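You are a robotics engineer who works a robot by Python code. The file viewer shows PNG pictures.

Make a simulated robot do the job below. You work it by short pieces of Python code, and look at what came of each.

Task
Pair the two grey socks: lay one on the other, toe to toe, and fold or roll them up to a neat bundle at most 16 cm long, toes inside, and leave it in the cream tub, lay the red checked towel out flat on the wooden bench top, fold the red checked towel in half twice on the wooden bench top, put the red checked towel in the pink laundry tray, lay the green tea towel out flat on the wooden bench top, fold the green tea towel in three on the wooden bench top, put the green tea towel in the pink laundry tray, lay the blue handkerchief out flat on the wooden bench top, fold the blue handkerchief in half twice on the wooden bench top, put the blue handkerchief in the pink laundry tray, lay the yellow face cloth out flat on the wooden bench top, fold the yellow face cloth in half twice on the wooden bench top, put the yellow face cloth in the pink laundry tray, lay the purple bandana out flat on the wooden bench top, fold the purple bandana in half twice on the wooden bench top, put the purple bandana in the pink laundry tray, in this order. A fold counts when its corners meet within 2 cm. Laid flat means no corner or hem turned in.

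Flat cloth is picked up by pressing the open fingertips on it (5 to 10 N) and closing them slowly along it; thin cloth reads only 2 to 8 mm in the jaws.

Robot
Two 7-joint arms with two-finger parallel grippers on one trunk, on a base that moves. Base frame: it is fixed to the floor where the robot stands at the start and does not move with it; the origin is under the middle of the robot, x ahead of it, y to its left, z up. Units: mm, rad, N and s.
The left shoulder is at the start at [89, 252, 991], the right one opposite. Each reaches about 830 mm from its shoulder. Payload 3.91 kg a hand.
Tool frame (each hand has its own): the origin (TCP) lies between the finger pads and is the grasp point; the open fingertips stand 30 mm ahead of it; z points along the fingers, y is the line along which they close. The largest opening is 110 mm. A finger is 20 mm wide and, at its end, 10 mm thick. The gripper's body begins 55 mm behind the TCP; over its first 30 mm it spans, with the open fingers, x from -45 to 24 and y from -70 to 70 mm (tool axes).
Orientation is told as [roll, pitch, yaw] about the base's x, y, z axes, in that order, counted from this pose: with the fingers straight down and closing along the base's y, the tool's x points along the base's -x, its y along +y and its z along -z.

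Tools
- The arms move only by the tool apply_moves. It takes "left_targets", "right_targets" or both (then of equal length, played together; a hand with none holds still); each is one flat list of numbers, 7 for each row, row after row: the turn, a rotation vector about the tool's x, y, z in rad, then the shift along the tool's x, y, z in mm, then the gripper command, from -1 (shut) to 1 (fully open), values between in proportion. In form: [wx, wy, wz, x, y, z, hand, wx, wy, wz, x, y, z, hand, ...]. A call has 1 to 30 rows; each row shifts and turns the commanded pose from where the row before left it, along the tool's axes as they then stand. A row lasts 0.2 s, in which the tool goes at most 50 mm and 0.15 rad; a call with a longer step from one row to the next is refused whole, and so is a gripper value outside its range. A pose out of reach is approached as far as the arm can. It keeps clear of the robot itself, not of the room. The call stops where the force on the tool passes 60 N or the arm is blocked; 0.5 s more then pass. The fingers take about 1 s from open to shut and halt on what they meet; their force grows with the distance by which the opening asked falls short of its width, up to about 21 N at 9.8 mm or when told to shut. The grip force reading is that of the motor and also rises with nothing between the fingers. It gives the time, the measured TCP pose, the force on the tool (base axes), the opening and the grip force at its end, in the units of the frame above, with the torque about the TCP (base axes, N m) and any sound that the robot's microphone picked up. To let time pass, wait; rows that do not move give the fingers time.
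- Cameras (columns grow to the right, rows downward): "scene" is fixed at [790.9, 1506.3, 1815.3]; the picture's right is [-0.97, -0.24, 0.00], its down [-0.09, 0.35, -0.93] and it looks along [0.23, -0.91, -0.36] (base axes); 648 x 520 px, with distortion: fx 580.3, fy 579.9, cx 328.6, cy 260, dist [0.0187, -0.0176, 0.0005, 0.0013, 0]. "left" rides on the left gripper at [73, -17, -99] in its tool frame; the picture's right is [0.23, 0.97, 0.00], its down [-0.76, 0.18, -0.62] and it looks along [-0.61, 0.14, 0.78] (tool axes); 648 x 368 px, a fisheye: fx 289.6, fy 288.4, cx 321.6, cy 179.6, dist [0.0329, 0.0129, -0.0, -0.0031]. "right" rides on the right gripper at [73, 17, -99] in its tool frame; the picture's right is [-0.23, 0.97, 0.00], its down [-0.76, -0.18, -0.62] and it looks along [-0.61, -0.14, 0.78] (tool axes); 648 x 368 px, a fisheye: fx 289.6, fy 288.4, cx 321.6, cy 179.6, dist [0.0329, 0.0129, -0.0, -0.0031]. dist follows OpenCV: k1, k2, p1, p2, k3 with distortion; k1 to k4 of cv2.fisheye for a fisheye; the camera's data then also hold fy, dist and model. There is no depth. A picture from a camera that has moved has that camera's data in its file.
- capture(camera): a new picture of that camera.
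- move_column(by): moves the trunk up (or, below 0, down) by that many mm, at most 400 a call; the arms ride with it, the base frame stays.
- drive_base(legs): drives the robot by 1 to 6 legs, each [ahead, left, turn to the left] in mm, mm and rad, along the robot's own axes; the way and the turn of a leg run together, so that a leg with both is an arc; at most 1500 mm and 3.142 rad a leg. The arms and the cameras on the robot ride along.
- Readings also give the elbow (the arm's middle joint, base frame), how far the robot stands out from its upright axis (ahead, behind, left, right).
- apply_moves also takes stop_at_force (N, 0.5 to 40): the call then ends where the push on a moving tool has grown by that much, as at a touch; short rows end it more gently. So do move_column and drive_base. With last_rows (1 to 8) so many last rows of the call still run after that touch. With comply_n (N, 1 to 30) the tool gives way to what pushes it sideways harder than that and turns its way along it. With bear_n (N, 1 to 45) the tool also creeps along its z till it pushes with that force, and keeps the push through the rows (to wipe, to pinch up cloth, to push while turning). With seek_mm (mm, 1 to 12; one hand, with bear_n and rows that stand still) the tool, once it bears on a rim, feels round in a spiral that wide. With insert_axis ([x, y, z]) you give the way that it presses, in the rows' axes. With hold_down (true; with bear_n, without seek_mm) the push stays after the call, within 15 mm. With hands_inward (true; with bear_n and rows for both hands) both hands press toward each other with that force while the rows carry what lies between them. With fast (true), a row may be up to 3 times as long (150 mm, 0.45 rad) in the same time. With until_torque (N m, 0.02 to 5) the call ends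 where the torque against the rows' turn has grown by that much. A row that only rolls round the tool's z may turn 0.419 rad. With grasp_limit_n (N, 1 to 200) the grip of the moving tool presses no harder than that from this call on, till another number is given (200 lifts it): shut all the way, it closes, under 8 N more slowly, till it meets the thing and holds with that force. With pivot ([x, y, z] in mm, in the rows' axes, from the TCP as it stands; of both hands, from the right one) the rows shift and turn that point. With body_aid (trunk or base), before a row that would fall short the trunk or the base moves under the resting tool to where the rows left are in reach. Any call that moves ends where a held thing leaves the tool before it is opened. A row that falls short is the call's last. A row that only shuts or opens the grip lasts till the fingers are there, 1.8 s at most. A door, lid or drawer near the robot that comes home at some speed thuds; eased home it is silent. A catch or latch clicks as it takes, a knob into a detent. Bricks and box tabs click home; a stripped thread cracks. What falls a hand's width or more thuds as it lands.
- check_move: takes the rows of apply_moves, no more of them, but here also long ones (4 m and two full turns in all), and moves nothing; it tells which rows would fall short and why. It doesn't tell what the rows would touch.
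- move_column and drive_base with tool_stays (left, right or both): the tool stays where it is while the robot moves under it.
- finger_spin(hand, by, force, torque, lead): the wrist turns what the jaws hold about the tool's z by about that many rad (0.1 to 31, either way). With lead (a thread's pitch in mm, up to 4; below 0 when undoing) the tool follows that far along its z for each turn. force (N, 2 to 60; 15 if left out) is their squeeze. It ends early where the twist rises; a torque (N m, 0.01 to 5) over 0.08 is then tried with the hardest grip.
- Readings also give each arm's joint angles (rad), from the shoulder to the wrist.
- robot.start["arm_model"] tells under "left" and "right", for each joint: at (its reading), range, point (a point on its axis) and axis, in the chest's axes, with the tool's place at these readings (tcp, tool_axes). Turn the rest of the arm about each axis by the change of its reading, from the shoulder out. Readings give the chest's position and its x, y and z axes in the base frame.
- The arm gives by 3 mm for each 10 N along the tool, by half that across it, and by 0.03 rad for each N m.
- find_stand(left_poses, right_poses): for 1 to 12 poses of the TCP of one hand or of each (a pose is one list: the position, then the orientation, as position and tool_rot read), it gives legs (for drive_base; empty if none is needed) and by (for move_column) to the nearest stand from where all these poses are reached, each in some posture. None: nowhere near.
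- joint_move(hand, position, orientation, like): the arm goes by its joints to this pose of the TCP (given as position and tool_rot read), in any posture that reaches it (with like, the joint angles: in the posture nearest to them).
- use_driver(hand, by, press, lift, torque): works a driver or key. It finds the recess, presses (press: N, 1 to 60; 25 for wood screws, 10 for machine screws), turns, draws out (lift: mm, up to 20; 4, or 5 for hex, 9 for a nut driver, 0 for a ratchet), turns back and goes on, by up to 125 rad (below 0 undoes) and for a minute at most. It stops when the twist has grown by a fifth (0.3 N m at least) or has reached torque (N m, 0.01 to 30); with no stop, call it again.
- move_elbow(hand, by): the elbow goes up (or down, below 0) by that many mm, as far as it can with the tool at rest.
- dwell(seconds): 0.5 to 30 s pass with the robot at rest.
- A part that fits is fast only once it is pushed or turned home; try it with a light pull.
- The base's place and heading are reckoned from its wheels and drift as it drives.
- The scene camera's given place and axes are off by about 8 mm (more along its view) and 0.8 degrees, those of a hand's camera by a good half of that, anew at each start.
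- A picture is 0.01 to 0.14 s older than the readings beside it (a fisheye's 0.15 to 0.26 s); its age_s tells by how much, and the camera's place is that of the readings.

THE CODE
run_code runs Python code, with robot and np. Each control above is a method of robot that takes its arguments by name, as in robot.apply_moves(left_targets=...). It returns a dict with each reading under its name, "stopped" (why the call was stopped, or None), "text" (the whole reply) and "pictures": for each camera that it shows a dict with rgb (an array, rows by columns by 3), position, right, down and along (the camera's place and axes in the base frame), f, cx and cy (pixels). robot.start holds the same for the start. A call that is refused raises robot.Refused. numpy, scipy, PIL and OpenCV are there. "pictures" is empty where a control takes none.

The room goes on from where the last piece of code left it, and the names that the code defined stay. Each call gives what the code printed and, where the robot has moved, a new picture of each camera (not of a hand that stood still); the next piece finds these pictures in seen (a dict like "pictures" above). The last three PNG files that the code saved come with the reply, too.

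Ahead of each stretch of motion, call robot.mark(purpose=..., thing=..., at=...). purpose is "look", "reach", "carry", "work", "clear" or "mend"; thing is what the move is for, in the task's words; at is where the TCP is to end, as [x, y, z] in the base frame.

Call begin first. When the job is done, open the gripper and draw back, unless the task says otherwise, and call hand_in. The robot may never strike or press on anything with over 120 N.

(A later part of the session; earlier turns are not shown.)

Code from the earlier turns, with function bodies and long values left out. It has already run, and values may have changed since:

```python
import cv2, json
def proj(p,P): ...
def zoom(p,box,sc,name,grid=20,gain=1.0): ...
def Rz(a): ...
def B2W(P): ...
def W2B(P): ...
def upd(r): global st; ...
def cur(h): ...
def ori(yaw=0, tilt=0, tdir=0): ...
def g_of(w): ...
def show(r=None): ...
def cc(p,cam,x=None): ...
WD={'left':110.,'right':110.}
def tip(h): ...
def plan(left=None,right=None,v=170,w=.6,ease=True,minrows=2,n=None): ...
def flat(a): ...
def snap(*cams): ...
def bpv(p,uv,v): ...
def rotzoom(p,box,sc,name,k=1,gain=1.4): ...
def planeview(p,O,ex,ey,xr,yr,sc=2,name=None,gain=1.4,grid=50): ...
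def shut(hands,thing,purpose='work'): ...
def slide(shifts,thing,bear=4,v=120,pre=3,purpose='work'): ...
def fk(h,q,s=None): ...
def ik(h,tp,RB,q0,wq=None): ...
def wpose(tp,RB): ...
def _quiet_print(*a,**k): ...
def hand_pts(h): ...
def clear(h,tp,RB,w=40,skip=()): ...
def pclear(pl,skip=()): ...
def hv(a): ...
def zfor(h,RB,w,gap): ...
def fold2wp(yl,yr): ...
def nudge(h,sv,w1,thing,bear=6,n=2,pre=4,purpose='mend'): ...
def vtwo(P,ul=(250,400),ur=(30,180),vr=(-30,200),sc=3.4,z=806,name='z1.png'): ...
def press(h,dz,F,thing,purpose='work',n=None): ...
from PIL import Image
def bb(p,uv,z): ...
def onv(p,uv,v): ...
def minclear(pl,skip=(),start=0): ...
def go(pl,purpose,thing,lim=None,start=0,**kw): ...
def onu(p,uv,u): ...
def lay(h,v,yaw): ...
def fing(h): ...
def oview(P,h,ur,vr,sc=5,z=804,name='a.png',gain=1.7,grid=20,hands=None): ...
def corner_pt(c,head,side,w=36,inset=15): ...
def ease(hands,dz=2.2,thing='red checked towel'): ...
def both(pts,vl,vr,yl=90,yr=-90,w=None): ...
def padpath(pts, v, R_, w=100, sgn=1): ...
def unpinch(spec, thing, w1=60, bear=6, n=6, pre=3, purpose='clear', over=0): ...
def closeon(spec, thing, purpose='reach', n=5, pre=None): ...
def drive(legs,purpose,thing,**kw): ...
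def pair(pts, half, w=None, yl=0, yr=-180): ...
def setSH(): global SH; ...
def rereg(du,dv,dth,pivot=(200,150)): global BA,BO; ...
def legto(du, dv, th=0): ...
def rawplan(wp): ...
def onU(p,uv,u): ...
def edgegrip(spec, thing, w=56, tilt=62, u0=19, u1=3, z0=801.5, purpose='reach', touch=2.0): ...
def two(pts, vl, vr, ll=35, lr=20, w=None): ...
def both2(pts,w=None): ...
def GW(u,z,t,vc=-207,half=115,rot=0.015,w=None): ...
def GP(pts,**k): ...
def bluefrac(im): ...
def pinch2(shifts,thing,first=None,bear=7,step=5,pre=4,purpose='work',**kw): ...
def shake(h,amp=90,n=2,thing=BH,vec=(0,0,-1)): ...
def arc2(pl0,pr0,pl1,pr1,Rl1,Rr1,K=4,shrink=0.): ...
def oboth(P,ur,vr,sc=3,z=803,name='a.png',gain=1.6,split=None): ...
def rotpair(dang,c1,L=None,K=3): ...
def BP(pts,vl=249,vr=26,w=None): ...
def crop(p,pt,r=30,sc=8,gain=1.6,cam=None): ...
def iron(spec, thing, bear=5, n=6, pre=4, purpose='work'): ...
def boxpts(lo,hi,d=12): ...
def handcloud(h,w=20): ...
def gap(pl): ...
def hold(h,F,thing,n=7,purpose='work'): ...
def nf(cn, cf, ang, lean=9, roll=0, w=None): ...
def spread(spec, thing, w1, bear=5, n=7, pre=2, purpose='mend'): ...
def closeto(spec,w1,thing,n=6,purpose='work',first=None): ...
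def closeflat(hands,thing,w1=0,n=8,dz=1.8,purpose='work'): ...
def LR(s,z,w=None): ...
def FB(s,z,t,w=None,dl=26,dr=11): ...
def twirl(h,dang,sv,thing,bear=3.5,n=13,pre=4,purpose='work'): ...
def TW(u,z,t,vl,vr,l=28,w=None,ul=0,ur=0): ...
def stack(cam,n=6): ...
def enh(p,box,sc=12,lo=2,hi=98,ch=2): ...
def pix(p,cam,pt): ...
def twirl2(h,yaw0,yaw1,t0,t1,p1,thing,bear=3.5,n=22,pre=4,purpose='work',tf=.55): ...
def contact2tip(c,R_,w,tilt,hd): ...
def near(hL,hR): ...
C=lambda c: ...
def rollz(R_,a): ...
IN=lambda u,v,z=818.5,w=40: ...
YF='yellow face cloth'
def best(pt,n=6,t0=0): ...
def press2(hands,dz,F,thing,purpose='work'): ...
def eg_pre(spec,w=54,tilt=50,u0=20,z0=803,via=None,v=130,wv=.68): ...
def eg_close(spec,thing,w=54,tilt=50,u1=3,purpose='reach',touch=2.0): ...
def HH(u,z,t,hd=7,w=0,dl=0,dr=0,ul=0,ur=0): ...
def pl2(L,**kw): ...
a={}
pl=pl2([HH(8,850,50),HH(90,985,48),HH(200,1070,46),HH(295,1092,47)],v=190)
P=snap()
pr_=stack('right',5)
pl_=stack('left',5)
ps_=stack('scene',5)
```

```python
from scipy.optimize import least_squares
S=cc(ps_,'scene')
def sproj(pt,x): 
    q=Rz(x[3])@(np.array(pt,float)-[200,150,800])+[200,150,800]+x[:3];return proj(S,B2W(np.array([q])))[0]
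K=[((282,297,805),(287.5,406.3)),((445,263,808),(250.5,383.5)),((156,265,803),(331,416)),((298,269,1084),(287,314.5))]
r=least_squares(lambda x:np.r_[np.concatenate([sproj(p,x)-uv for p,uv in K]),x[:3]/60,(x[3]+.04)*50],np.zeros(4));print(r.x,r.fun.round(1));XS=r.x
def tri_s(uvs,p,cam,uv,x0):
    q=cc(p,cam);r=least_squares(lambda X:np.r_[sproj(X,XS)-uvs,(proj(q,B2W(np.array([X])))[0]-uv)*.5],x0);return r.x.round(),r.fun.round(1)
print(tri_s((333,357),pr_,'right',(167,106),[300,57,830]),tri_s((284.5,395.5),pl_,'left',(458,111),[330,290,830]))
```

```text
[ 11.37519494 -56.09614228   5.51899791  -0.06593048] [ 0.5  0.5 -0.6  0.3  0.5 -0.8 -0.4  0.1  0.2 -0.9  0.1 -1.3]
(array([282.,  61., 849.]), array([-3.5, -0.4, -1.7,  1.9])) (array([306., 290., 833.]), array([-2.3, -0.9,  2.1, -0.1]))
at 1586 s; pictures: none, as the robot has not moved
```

```python
def simland(U,Z,L=255,curl=40,cl=2,mu=.35,lb=24,tilt=47,T=None,rho=.35,tau=.09,ret=False):
    n=15;h=L/n/1000;dt=1/1500;g=9.81;m=rho*h;B=rho*g*(lb/1000)**3;kb=B/h
    tt=np.arange(len(U))*.2;T=T or tt[-1]+.8
    th0=np.zeros(n);th0[-cl]=np.radians(curl)/2;th0[-cl+1 if cl>1 else -1]+=np.radians(curl)/2
    p=np.array([U[0],Z[0]-801.])/1000;x=np.array([p+[0,-h*i] for i in range(n+1)]);v=np.zeros_like(x);f1=p.copy();f2=p.copy()
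    ks=m*(1/dt)**2*.35;log=[];first=None
    for s in range(int((T+1.2)/dt)):
        t=s*dt-1.2;tg=np.array([np.interp(t,tt,U),np.interp(t,tt,Z)-801])/1000
        f1+=(tg-f1)*dt/tau*2;f2+=(f1-f2)*dt/tau*2;v[0]=(f2-x[0])/dt;x[0]=f2
        d=np.diff(x,axis=0);l=np.linalg.norm(d,axis=1);e=d/l[:,None];nn=np.c_[-e[:,1],e[:,0]];F=np.zeros_like(x);F[:,1]-=m*g
        dv=np.diff(v,axis=0);fs=(ks*(l-h)+m/dt*.1*(dv*e).sum(1))[:,None]*e;F[:-1]+=fs;F[1:]-=fs
        a=np.unwrap(np.arctan2(e[:,0],-e[:,1]));om=(dv*nn).sum(1)/l
        M=kb*(np.diff(np.r_[np.radians(tilt),a])+th0)+kb*.01*np.diff(np.r_[0,om]);tq=-M+np.r_[M[1:],0];fb=(tq/l)[:,None]*nn;F[1:]+=fb;F[:-1]-=fb
        vm=(v[1:]+v[:-1])/2;vn=(vm*nn).sum(1);fa=-(.5*1.2*1.3*h*np.abs(vn)*vn)[:,None]*nn;F[1:]+=fa/2;F[:-1]+=fa/2
        if t<0: F-=m*8*v
        v[1:]+=F[1:]/m*dt
        c=(x[:,1]+v[:,1]*dt<0);c[0]=False
        if c.any():
            J=-(v[c,1]+x[c,1]/dt);v[c,1]+=J;v[c,0]-=np.sign(v[c,0])*np.minimum(np.abs(v[c,0]),mu*np.maximum(J,0))
            if first is None and t>0: first=(round(t,2),round(np.degrees(a[-1])),round(np.degrees(a[-4])),round(x[-1,0]*1000),round(v[-1,0],2))
        x[1:]+=v[1:]*dt
        if t>-.05 and s%120==0: log.append(x.copy())
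    return first,round(x[-1,0]*1000),round(np.degrees(a[-1])),log
def showsim(cases,name='a.png',**kw):
    ims=[]
    for U,Z in cases:
        f,e,ang,log=simland(U,Z,**kw);print(U,Z,'touch(t,tipang,bodyang,u,vu)',f,'end',e,ang)
        im=np.full((340,520,3),255,np.uint8)
        for i,x in enumerate(log): cv2.polylines(im,[np.c_[x[:,0]*1000+40,330-x[:,1]*1000].astype(np.int32)],False,(int(255*i/len(log)),0,int(255-255*i/len(log))),1,cv2.LINE_AA)
        ims.append(im)
    while len(ims)%3: ims.append(ims[0]*0+255)
    Image.fromarray(np.vstack([np.hstack(ims[i:i+3]) for i in range(0,len(ims),3)])).save(name)
showsim([([320,300,275,245,210,175,140,105,75,50,35],[1062,1055,1046,1028,1000,965,928,890,855,828,814]),
([320,190,95,50,35],[1070,1030,930,850,814]),
([320,180,90,50,35],[1085,1040,930,850,814]),
([320,200,110,60,35],[1085,1000,890,830,814]),
([220,320,320,190,95,50,35],[1085,1085,1085,1030,930,850,814]),
([200,320,310,200,110,60,35],[1085,1085,1070,990,890,830,814])])
```

```text
[320, 300, 275, 245, 210, 175, 140, 105, 75, 50, 35] [1062, 1055, 1046, 1028, 1000, 965, 928, 890, 855, 828, 814] touch(t,tipang,bodyang,u,vu) (0.26, -14, 7, 319, np.float64(0.0)) end 288 90
[320, 190, 95, 50, 35] [1070, 1030, 930, 850, 814] touch(t,tipang,bodyang,u,vu) (0.31, 41, 45, 314, np.float64(-0.38)) end 226 90
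[320, 180, 90, 50, 35] [1085, 1040, 930, 850, 814] touch(t,tipang,bodyang,u,vu) (0.35, 47, 56, 293, np.float64(-0.62)) end 219 90
[320, 200, 110, 60, 35] [1085, 1000, 890, 830, 814] touch(t,tipang,bodyang,u,vu) (0.17, -18, 2, 318, np.float64(0.0)) end 288 90
[220, 320, 320, 190, 95, 50, 35] [1085, 1085, 1085, 1030, 930, 850, 814] touch(t,tipang,bodyang,u,vu) (0.77, 37, 56, 322, np.float64(-0.75)) end 200 90
[200, 320, 310, 200, 110, 60, 35] [1085, 1085, 1070, 990, 890, 830, 814] touch(t,tipang,bodyang,u,vu) (0.7, 28, 52, 375, np.float64(-0.59)) end 263 90
at 1586 s; pictures: a.png
```

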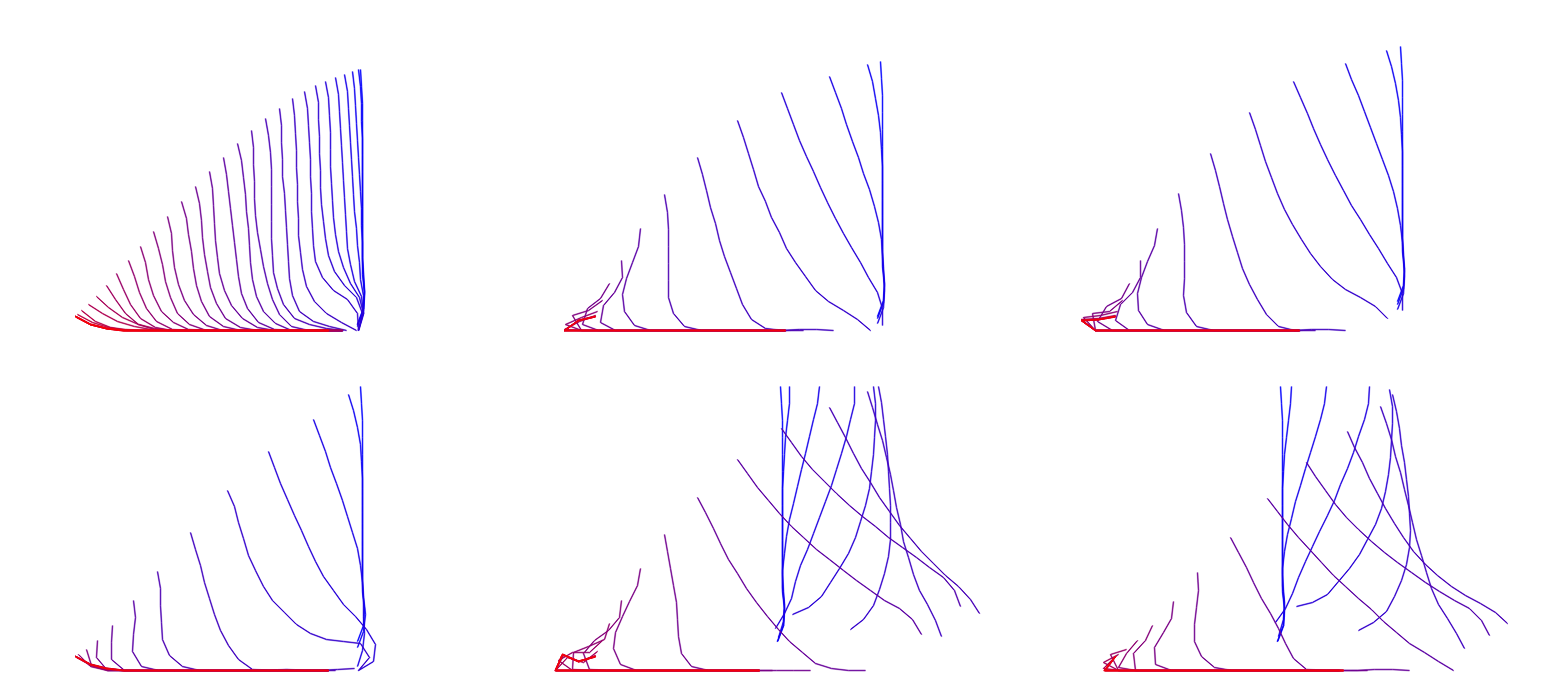

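```python
cs=[([332,220,160,105,62,38],[1066,1022,925,865,828,814]),
([332,235,165,110,65,38],[1066,1030,930,865,828,814]),
([332,250,180,120,70,38],[1066,1040,945,875,830,814]),
([332,215,160,110,65,38],[1070,1015,900,850,825,814]),
([332,230,170,115,68,38],[1070,1030,915,855,826,814]),
([332,265,205,150,100,60,38],[1064,1045,975,905,860,828,814])]
showsim(cs,L=251);showsim(cs,L=256,name='b.png')
```

```text
[332, 220, 160, 105, 62, 38] [1066, 1022, 925, 865, 828, 814] touch(t,tipang,bodyang,u,vu) (0.2, -20, 13, 330, np.float64(0.01)) end 287 90
[332, 235, 165, 110, 65, 38] [1066, 1030, 930, 865, 828, 814] touch(t,tipang,bodyang,u,vu) (0.22, -16, 18, 331, np.float64(0.07)) end 287 90
[332, 250, 180, 120, 70, 38] [1066, 1040, 945, 875, 830, 814] touch(t,tipang,bodyang,u,vu) (0.25, -3, 23, 333, np.float64(0.0)) end 287 90
[332, 215, 160, 110, 65, 38] [1070, 1015, 900, 850, 825, 814] touch(t,tipang,bodyang,u,vu) (0.19, -21, 9, 330, np.float64(0.0)) end 287 90
[332, 230, 170, 115, 68, 38] [1070, 1030, 915, 855, 826, 814] touch(t,tipang,bodyang,u,vu) (0.24, -6, 25, 333, np.float64(0.04)) end 287 90
[332, 265, 205, 150, 100, 60, 38] [1064, 1045, 975, 905, 860, 828, 814] touch(t,tipang,bodyang,u,vu) (0.26, -4, 20, 333, np.float64(0.0)) end 287 90
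[332, 220, 160, 105, 62, 38] [1066, 1022, 925, 865, 828, 814] touch(t,tipang,bodyang,u,vu) (0.14, -18, 1, 330, np.float64(0.0)) end 292 90
[332, 235, 165, 110, 65, 38] [1066, 1030, 930, 865, 828, 814] touch(t,tipang,bodyang,u,vu) (0.15, -18, 1, 330, np.float64(0.0)) end 292 90
[332, 250, 180, 120, 70, 38] [1066, 1040, 945, 875, 830, 814] touch(t,tipang,bodyang,u,vu) (0.2, -19, 9, 330, np.float64(0.01)) end 292 90
[332, 215, 160, 110, 65, 38] [1070, 1015, 900, 850, 825, 814] touch(t,tipang,bodyang,u,vu) (0.15, -18, 1, 330, np.float64(0.0)) end 292 90
[332, 230, 170, 115, 68, 38] [1070, 1030, 915, 855, 826, 814] touch(t,tipang,bodyang,u,vu) (0.19, -20, 8, 330, np.float64(0.01)) end 292 90
[332, 265, 205, 150, 100, 60, 38] [1064, 1045, 975, 905, 860, 828, 814] touch(t,tipang,bodyang,u,vu) (0.2, -19, 8, 330, np.float64(0.01)) end 292 90
at 1586 s; pictures: a.png, b.png
```

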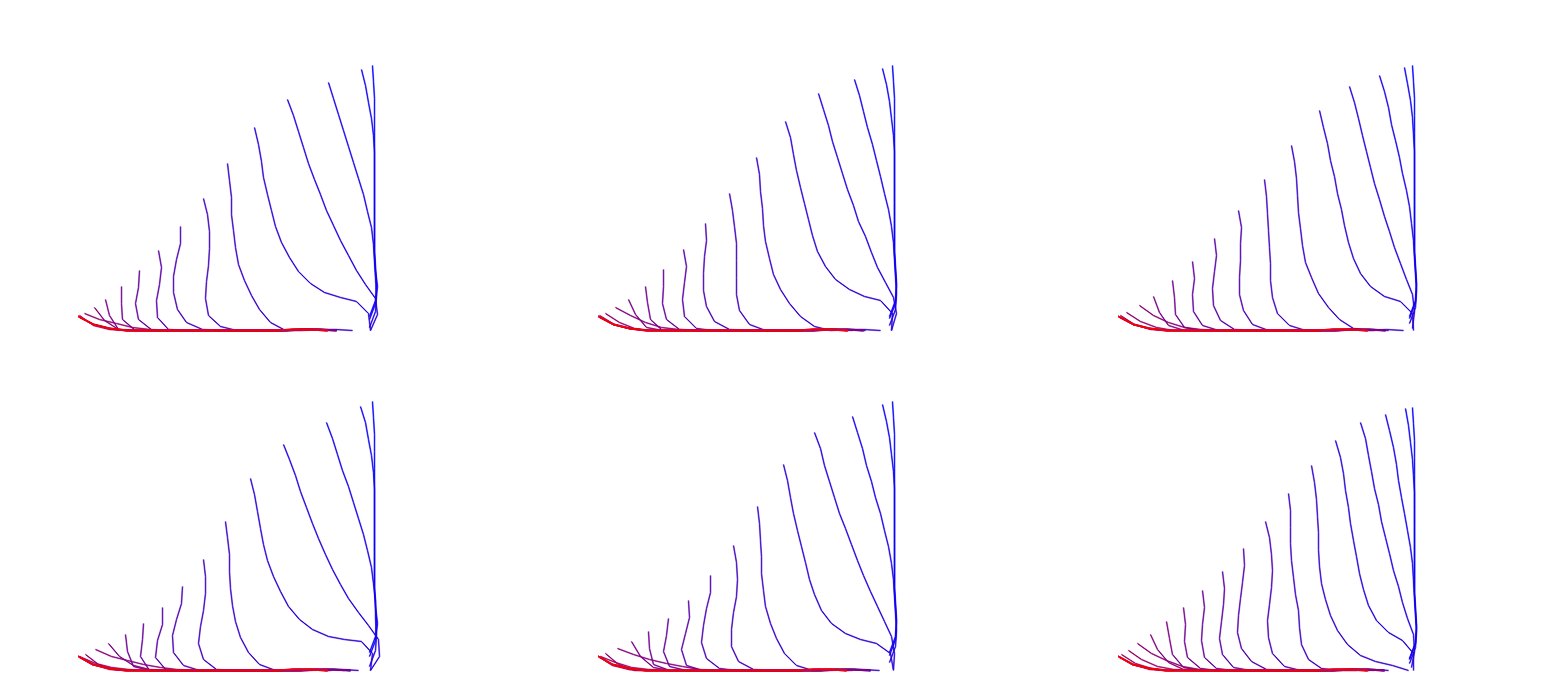

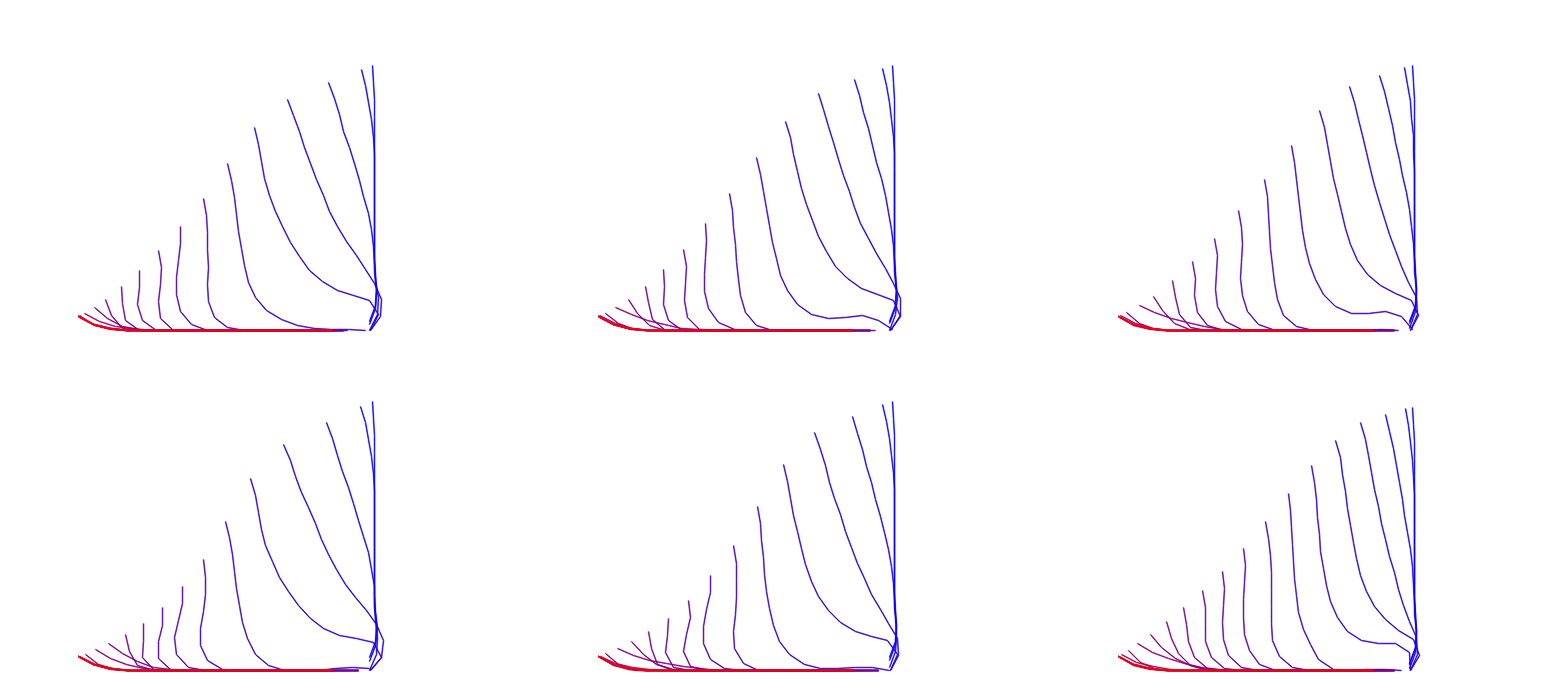

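```python
U_=[330,232,168,112,68,42];Z_=[1075,1046,930,862,830,816]
for L_ in(245,253): print(simland(U_,Z_,L=L_)[:3])
vl,vr=270.5,69.5
go(pl2([HH(330,1075,57)],v=60),'work',YF,quiet=True)
upd(robot.dwell(seconds=.6))
L=[HH(u,z,t) for u,z,t in zip(U_[1:],Z_[1:],(55,53,51,50,50))]+[HH(36,814,50)]
pl=rawplan(dict(left=[a for a,b in L],right=[b for a,b in L]))
print(minclear(pl),min(gap(pl)))
robot.mark(purpose='work',thing=YF,at=flat(B2W(np.array(L[-1][0][0])-30*L[-1][0][1][:,2])))
upd(robot.apply_moves(left_targets=flat(pl['rows']['left']),right_targets=flat(pl['rows']['right']),fast=True));show()
P=snap()
oboth(P,(-40,360),(-20,340),sc=2.4,z=803)
zoom(stack('scene',3),(270,340,420,450),7,'c.png',gain=1.6,grid=10)
```

```text
((0.32, 27, 39, 323, np.float64(-0.22)), 284, 89)
((0.29, 19, 34, 331, np.float64(-0.12)), 292, 90)
{'l.reach': 610, 'r.reach': 619}
{('left', 'reach'): 507, ('left', 'bench'): 55, ('left', 'ftip'): 5.3, ('right', 'reach'): 518, ('right', 'bench'): 55, ('right', 'ftip'): 5.3, ('right', 'trayN'): 53, ('right', 'trayL'): 50} 23
t 1590.5 stopped: None
left: tcp[ 14.6 272.  832.3] tip[ 37.5 269.2 813.2] z[ 0.77 -0.09 -0.64] y[-0.63  0.08 -0.77] w=1.6 gf=21.0 F=[0.9, 0.1, -0.2] q=[ 1.92  0.7  -1.41  2.34 -2.62  1.59 -0.15] el=[-144.  597.  922.]
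right: tcp[ 15.8  67.6 834.6] tip[ 38.6  70.5 815.4] z[ 0.76  0.1  -0.64] y[0.63 0.09 0.77] w=1.9 gf=20.6 F=[0.1, 0.4, 0.0] q=[ 2.17  0.58 -1.66  2.28 -2.54  1.54  0.05] el=[-118. -257.  977.]
at 1591 s; pictures: scene, right, left, a.png, c.png
```

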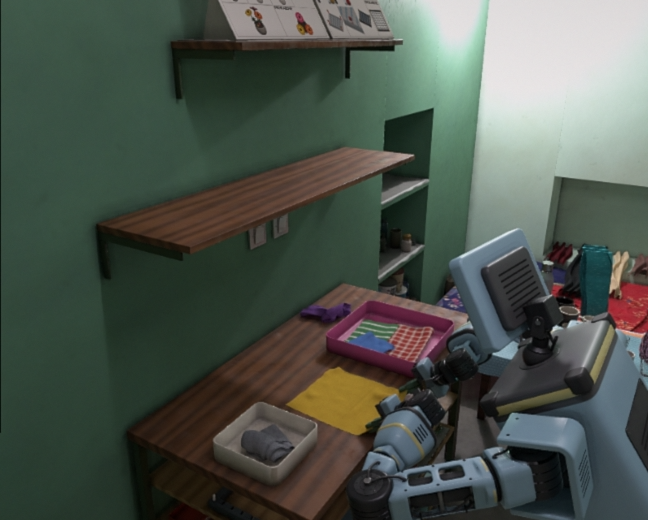

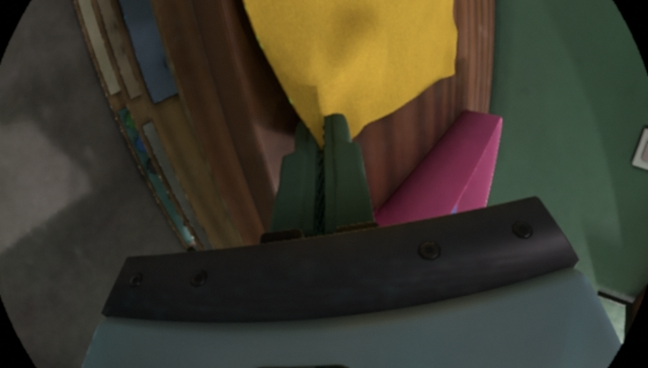

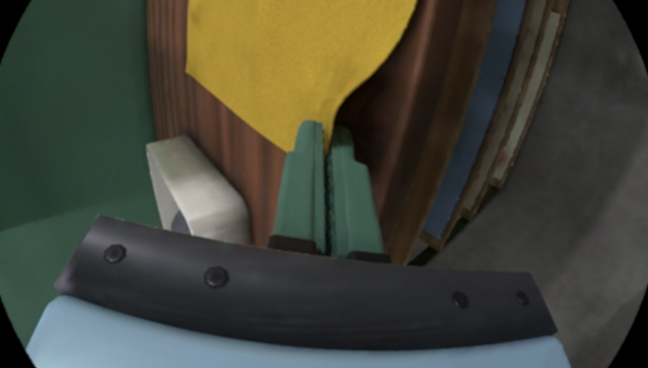

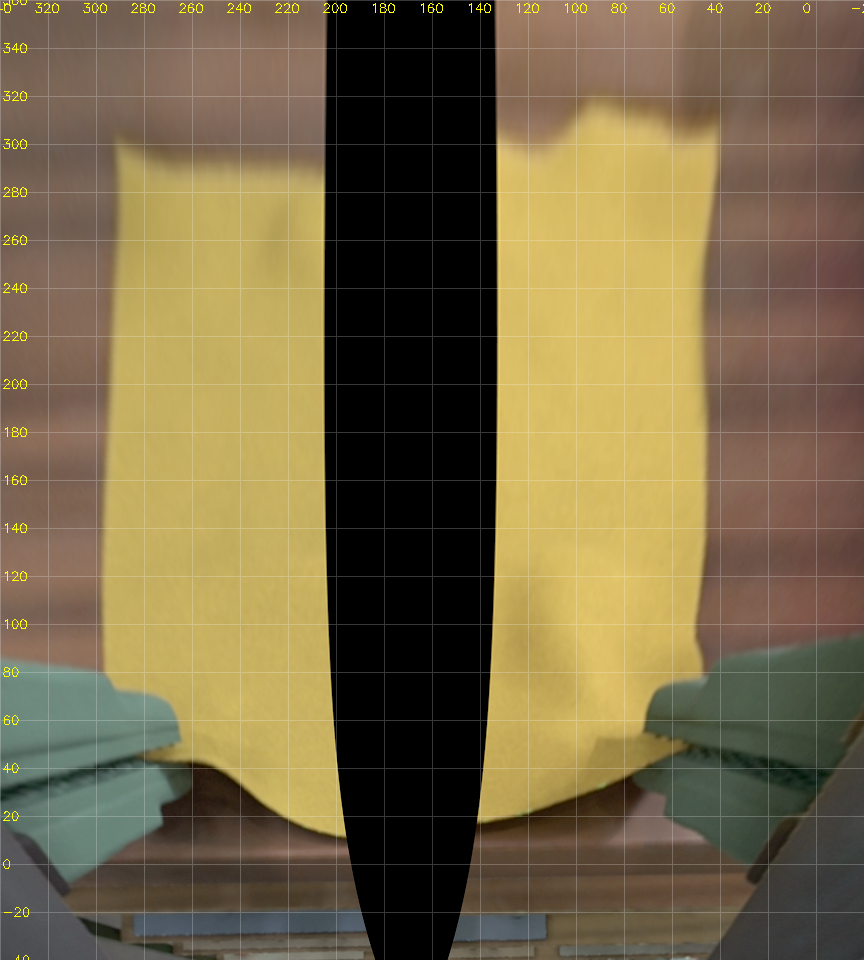

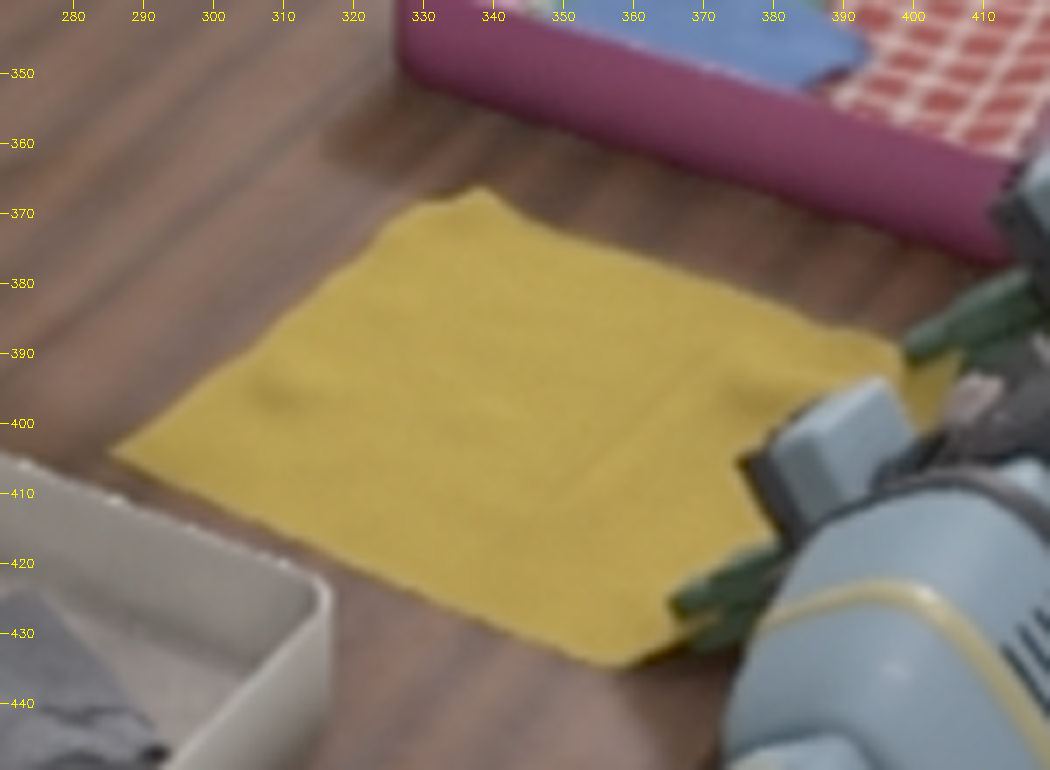

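```python
wp={}
for h in('left','right'):
    R_=cur(h)[1];t_=tip(h);y_=R_[:,1]*np.sign(R_[2,1])
    wp[h]=[(t_+y_*6,None,14),(t_+y_*11+[-8,0,0],None,24),(t_+y_*12+[-40,0,0],None,28),(np.array([-4,t_[1],812]),None,54)]
go(plan(**wp,v=90),'clear',YF,lim=dict(ftip=-40))
upd(robot.dwell(seconds=1.0))
P=snap()
oboth(P,(-40,360),(-20,340),sc=2.4,z=803)
zoom(stack('scene',3),(270,340,420,450),7,'c.png',gain=1.6,grid=10)
Image.fromarray(np.hstack([cv2.resize(P[h]['rgb'][0:240,130:510],None,fx=2.2,fy=2.2) for h in('left','right')])).save('b.png')
```

```text
{'l.reach': 301, 'l.ftip': -17.5, 'r.reach': 321, 'r.ftip': -17.5}
rows 6
t 1592.2 stopped: None
left: tcp[-28.2 272.8 830.3] tip[ -5.3 270.  811.1] z[ 0.76 -0.09 -0.64] y[-0.63  0.08 -0.77] w=54.1 gf=0.1 F=[-0.2, 1.0, 0.5] q=[ 1.9   0.7  -1.43  2.47 -2.65  1.7  -0.08] el=[-150.  596.  918.]
right: tcp[-29.   66.3 830.4] tip[ -6.3  69.2 811.1] z[ 0.76  0.1  -0.64] y[0.64 0.09 0.76] w=54.4 gf=0.1 F=[0.3, -0.1, -0.5] q=[ 2.15  0.57 -1.68  2.42 -2.56  1.66  0.14] el=[-115. -255.  976.]
at 1593 s; pictures: scene, right, left, a.png, c.png, b.png
```

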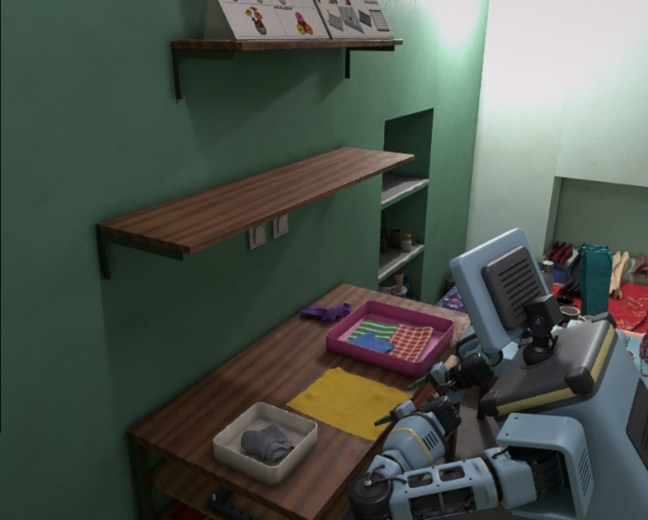

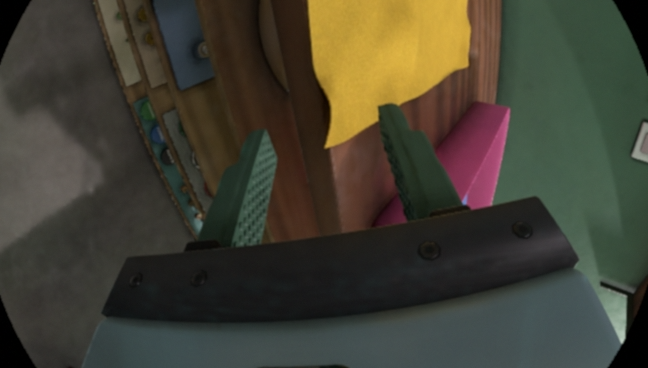

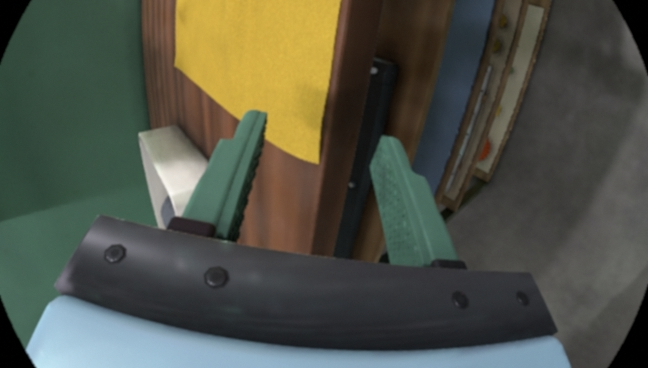

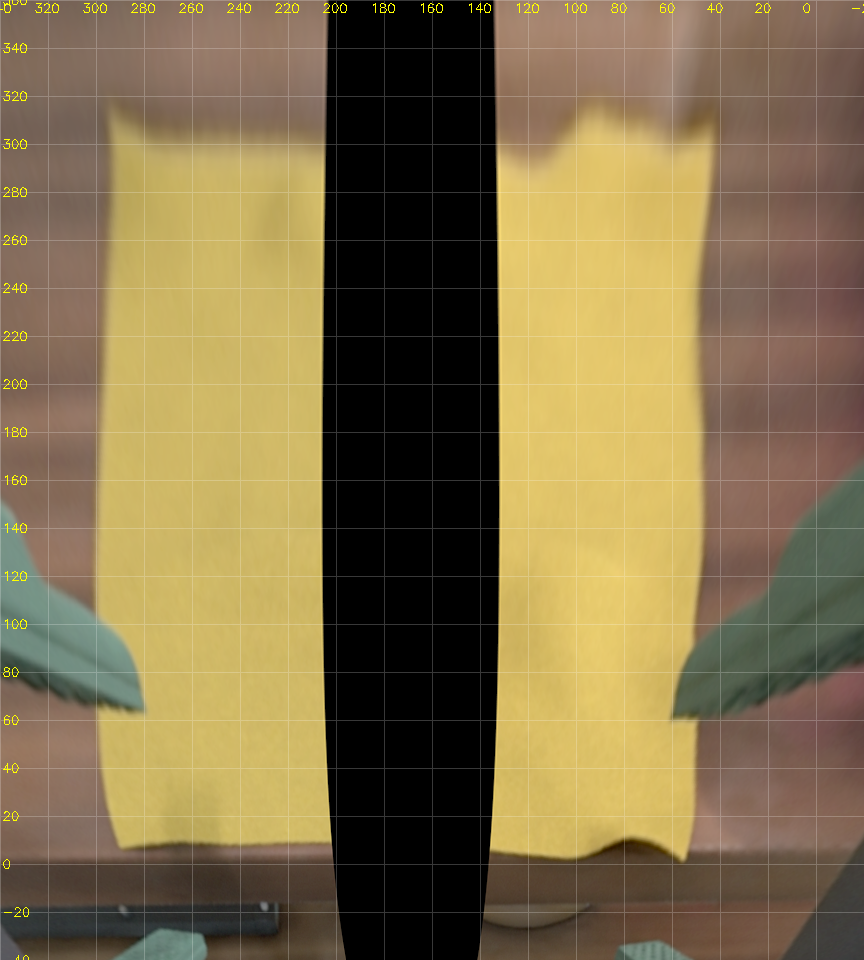

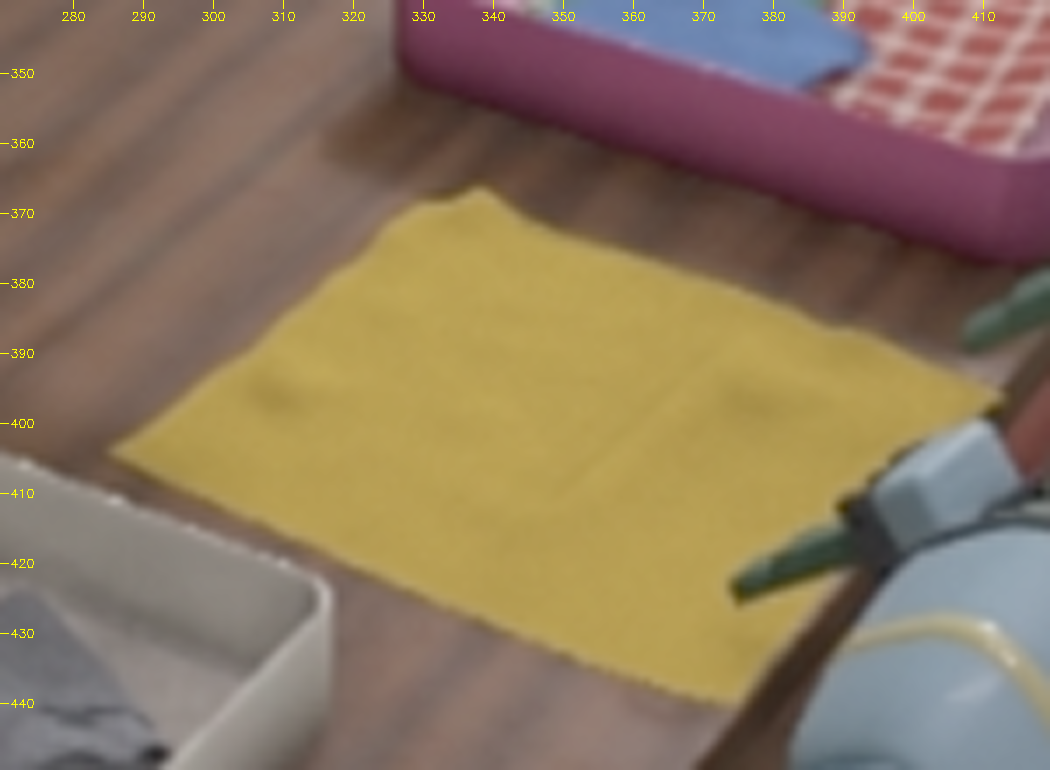

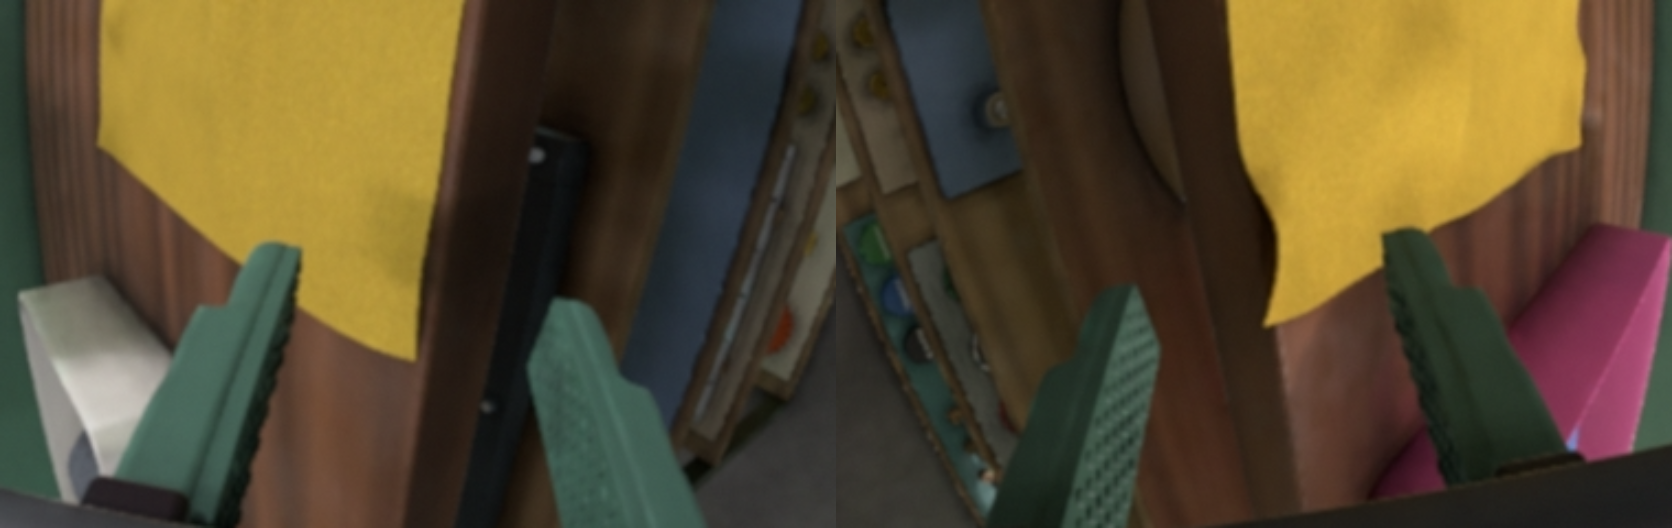

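```python
def eg_go(spec,thing,w=54,tilt=50,z0=803,v=90,purpose='reach',via=None,wv=.68,quiet=True):
    # spec: hand -> (v, heading, edge u, u of the upper fingertip)
    c,s=np.cos(np.radians(tilt)),np.sin(np.radians(tilt));wp={}
    for h,(vv,hd,ue,uf) in spec.items():
        R_=ori((90 if h=='left' else -90)+hd,tilt,hd);cen=np.array([uf,vv,z0+5])-w/2*(c*hv(hd)+[0,0,s])
        wp[h]=list((via or {}).get(h,[]))+[(cen+[-6,0,10],R_,w),(cen,R_,w)]
    pl=plan(**wp,v=v,w=wv);g_=gap(pl);assert min(g_)>10,g_
    go(pl,purpose,thing,lim=dict(ftip=-70,bench=2),quiet=quiet)
def eg_shut(spec,thing,w=54,tilt=50,purpose='reach',touch=2.0,back=3):
    s=np.sin(np.radians(tilt))
    for h in spec: press(h,9,touch,thing,purpose=purpose,n=3)
    a={}
    for h,(vv,hd,ue,uf) in spec.items():
        t=tip(h);R_=cur(h)[1];n=6;sv=np.array([ue-back-t[0],vv-t[1],(w-3)/2*s]);d=R_.T@sv/n;e=R_.T@np.array([-2,0,4.])
        a[h+'_targets']=flat([[0,0,0,*d,g_of(max(7,w*(1-(i+1)/n)))] for i in range(n)]+[[0,0,0,*e,-1]]+[[0]*6+[-1]]*2);WD[h]=0.
    h=next(iter(spec));robot.mark(purpose=purpose,thing=thing,at=flat(B2W(cur(h)[0]+[-10,0,22])))
    upd(robot.apply_moves(**a));show()
spec={'left':(274,-7,5,30),'right':(69,7,7,27)}
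eg_go(spec,YF);eg_shut(spec,YF)
P=snap()
oboth(P,(-40,360),(-20,340),sc=2.4,z=803)
Image.fromarray(np.hstack([cv2.resize(P[h]['rgb'][0:240,170:470],None,fx=2.6,fy=2.6) for h in('left','right')])).save('b.png')
```

```text
{'l.reach': 279, 'l.ftip': -42.0, 'r.reach': 297, 'r.ftip': -42.0}
t 1595.8 stopped: stopped in row 3 (left hand): the force on the tool changed by as much as was asked; the commanded pose now lies on the row's line, as far along as the tool got
left: tcp[ -9.3 279.3 800.1] tip[ 13.5 276.5 780.8] z[ 0.76 -0.09 -0.64] y[-0.64  0.07 -0.76] w=54.1 gf=0.8 F=[-0.2, 0.3, -0.4] q=[ 1.86  0.74 -1.49  2.4  -2.72  1.58 -0.09] el=[-159.  605.  907.]
right: tcp[-13.7  62.8 805.9] tip[  9.1  65.5 786.6] z[ 0.76  0.09 -0.64] y[0.64 0.08 0.77] w=54.4 gf=0.1 F=[-0.6, 0.2, 0.3] q=[ 2.12  0.58 -1.73  2.36 -2.63  1.59  0.14] el=[-117. -259.  963.]
t 1597.2 stopped: stopped in row 3 (right hand): the force on the tool changed by as much as was asked; the commanded pose now lies on the row's line, as far along as the tool got
left: tcp[ -9.3 279.3 800.2] tip[ 13.5 276.5 780.9] z[ 0.76 -0.09 -0.64] y[-0.64  0.07 -0.76] w=54.1 gf=0.4 F=[0.0, -0.1, 1.0] q=[ 1.86  0.74 -1.49  2.4  -2.72  1.58 -0.09] el=[-159.  605.  907.]
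right: tcp[-12.8  63.2 799.4] tip[ 10.1  65.9 780.1] z[ 0.76  0.09 -0.64] y[0.64 0.08 0.77] w=54.6 gf=0.8 F=[1.9, 0.0, 0.3] q=[ 2.11  0.58 -1.74  2.35 -2.65  1.59  0.14] el=[-121. -257.  960.]
t 1599.3 stopped: None
left: tcp[-22.2 276.6 825.1] tip[  0.6 273.8 805.8] z[ 0.76 -0.09 -0.64] y[-0.64  0.07 -0.77] w=2.2 gf=7.7 F=[-0.3, 0.3, 2.1] q=[ 1.89  0.72 -1.45  2.46 -2.66  1.66 -0.08] el=[-158.  601.  915.]
right: tcp[-20.9  66.5 826. ] tip[  2.1  69.1 806.9] z[ 0.77  0.09 -0.64] y[0.63 0.08 0.77] w=1.8 gf=20.2 F=[2.4, 0.2, 5.5] q=[ 2.14  0.56 -1.69  2.39 -2.59  1.64  0.14] el=[-112. -254.  968.]
at 1599 s; pictures: scene, right, left, a.png, b.png
```

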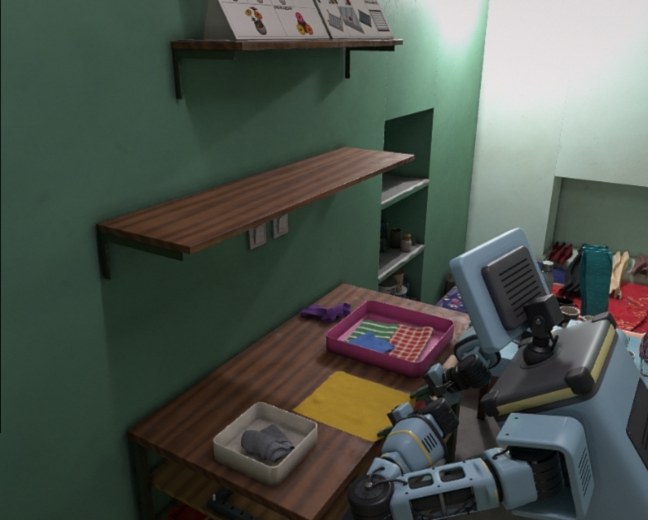

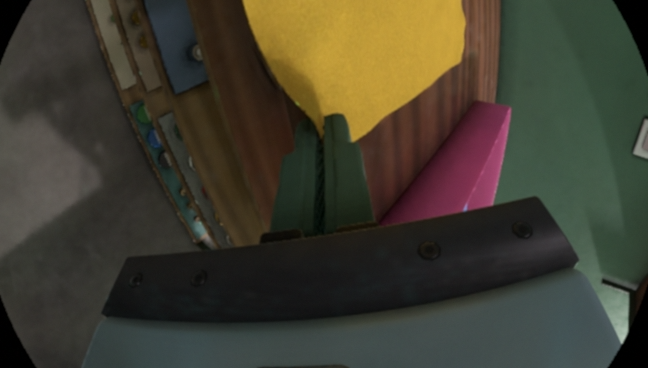

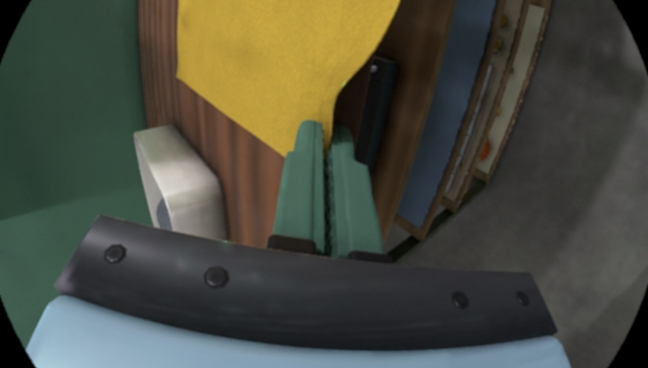

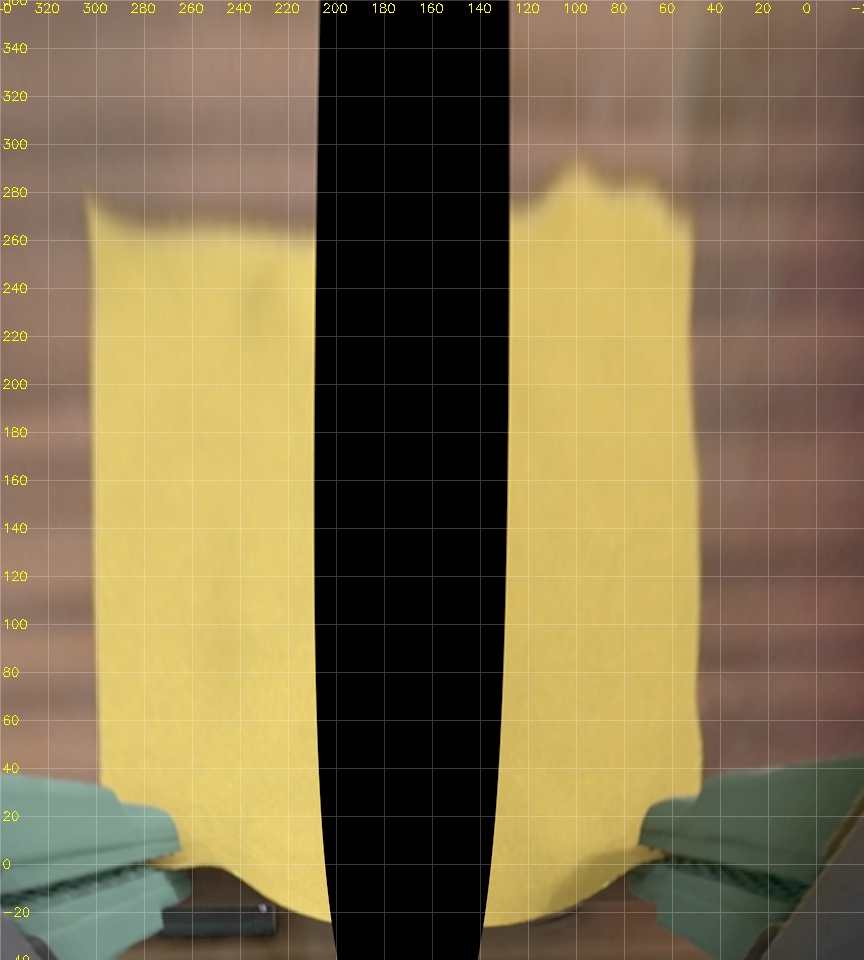

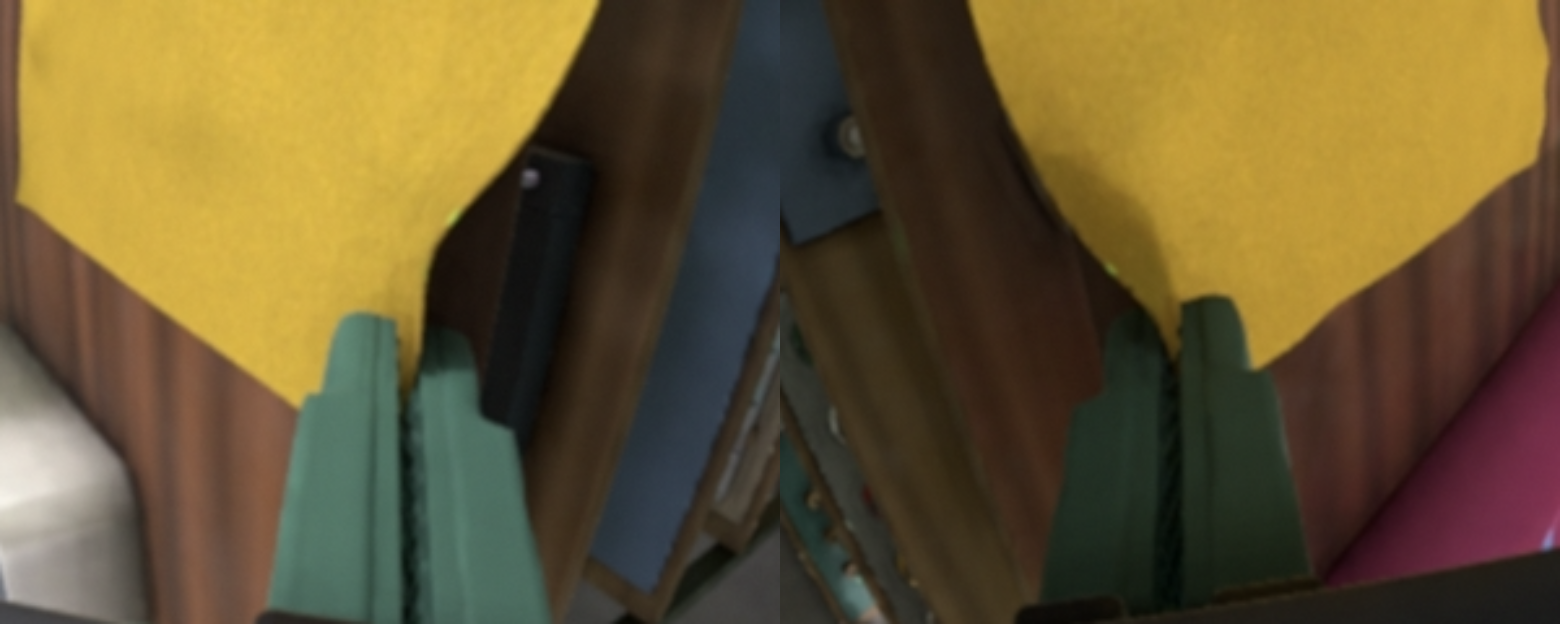

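```python
vl,vr=274.5,68.5
pl=pl2([HH(8,828,48),HH(24,862,40),TW(42,884,30,vl,vr,l=5.5,w=0)],v=130)
print(gap(pl));go(pl,'work',YF)
drive([legto(-62,0)],'work',YF)
P=snap()
oboth(P,(60,360),(-10,340),sc=2.6,z=803)
zoom(stack('scene',3),(270,320,420,450),6,'c.png',gain=1.6,grid=10)
```

```text
[27, 27, 24, 28, 35, 38]
{'l.reach': 365, 'l.ftip': 3.8, 'r.reach': 381, 'r.ftip': 4.5}
rows 6
t 1600.9 stopped: None
left: tcp[ 27.6 277.  907.3] tip[ 42.5 274.  881.4] z[ 0.5  -0.1  -0.86] y[-0.87  0.   -0.5 ] w=1.8 gf=7.4 F=[0.1, 0.4, 0.1] q=[ 2.08  0.64 -1.17  2.11 -2.    1.7  -0.26] el=[-130.  579.  969.]
right: tcp[ 26.3  65.5 907.8] tip[ 41.1  68.3 881.8] z[ 0.49  0.09 -0.87] y[0.87 0.01 0.5 ] w=1.7 gf=20.7 F=[0.1, 0.3, 0.0] q=[ 2.3   0.56 -1.42  2.05 -1.92  1.56 -0.13] el=[-119. -255. 1024.]
base offset [-68.9   1.5] heading 0.005 dz 1
t 1602.7 stopped: None
left: tcp[179.3 280.2 907.9] tip[194.2 277.3 882. ] z[ 0.5  -0.1  -0.86] y[-0.87 -0.   -0.5 ] w=1.8 gf=7.2 F=[0.0, -0.9, -0.2] q=[ 2.08  0.64 -1.17  2.11 -2.    1.7  -0.26] el=[ 23. 583. 967.]
right: tcp[180.6  68.6 907.3] tip[195.2  71.7 881.3] z[ 0.49  0.1  -0.87] y[0.87 0.01 0.49] w=1.7 gf=20.7 F=[0.8, 0.0, -0.3] q=[ 2.3   0.56 -1.42  2.05 -1.91  1.56 -0.13] el=[  39. -249. 1025.]
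at 1603 s; pictures: scene, right, left, a.png, c.png
```

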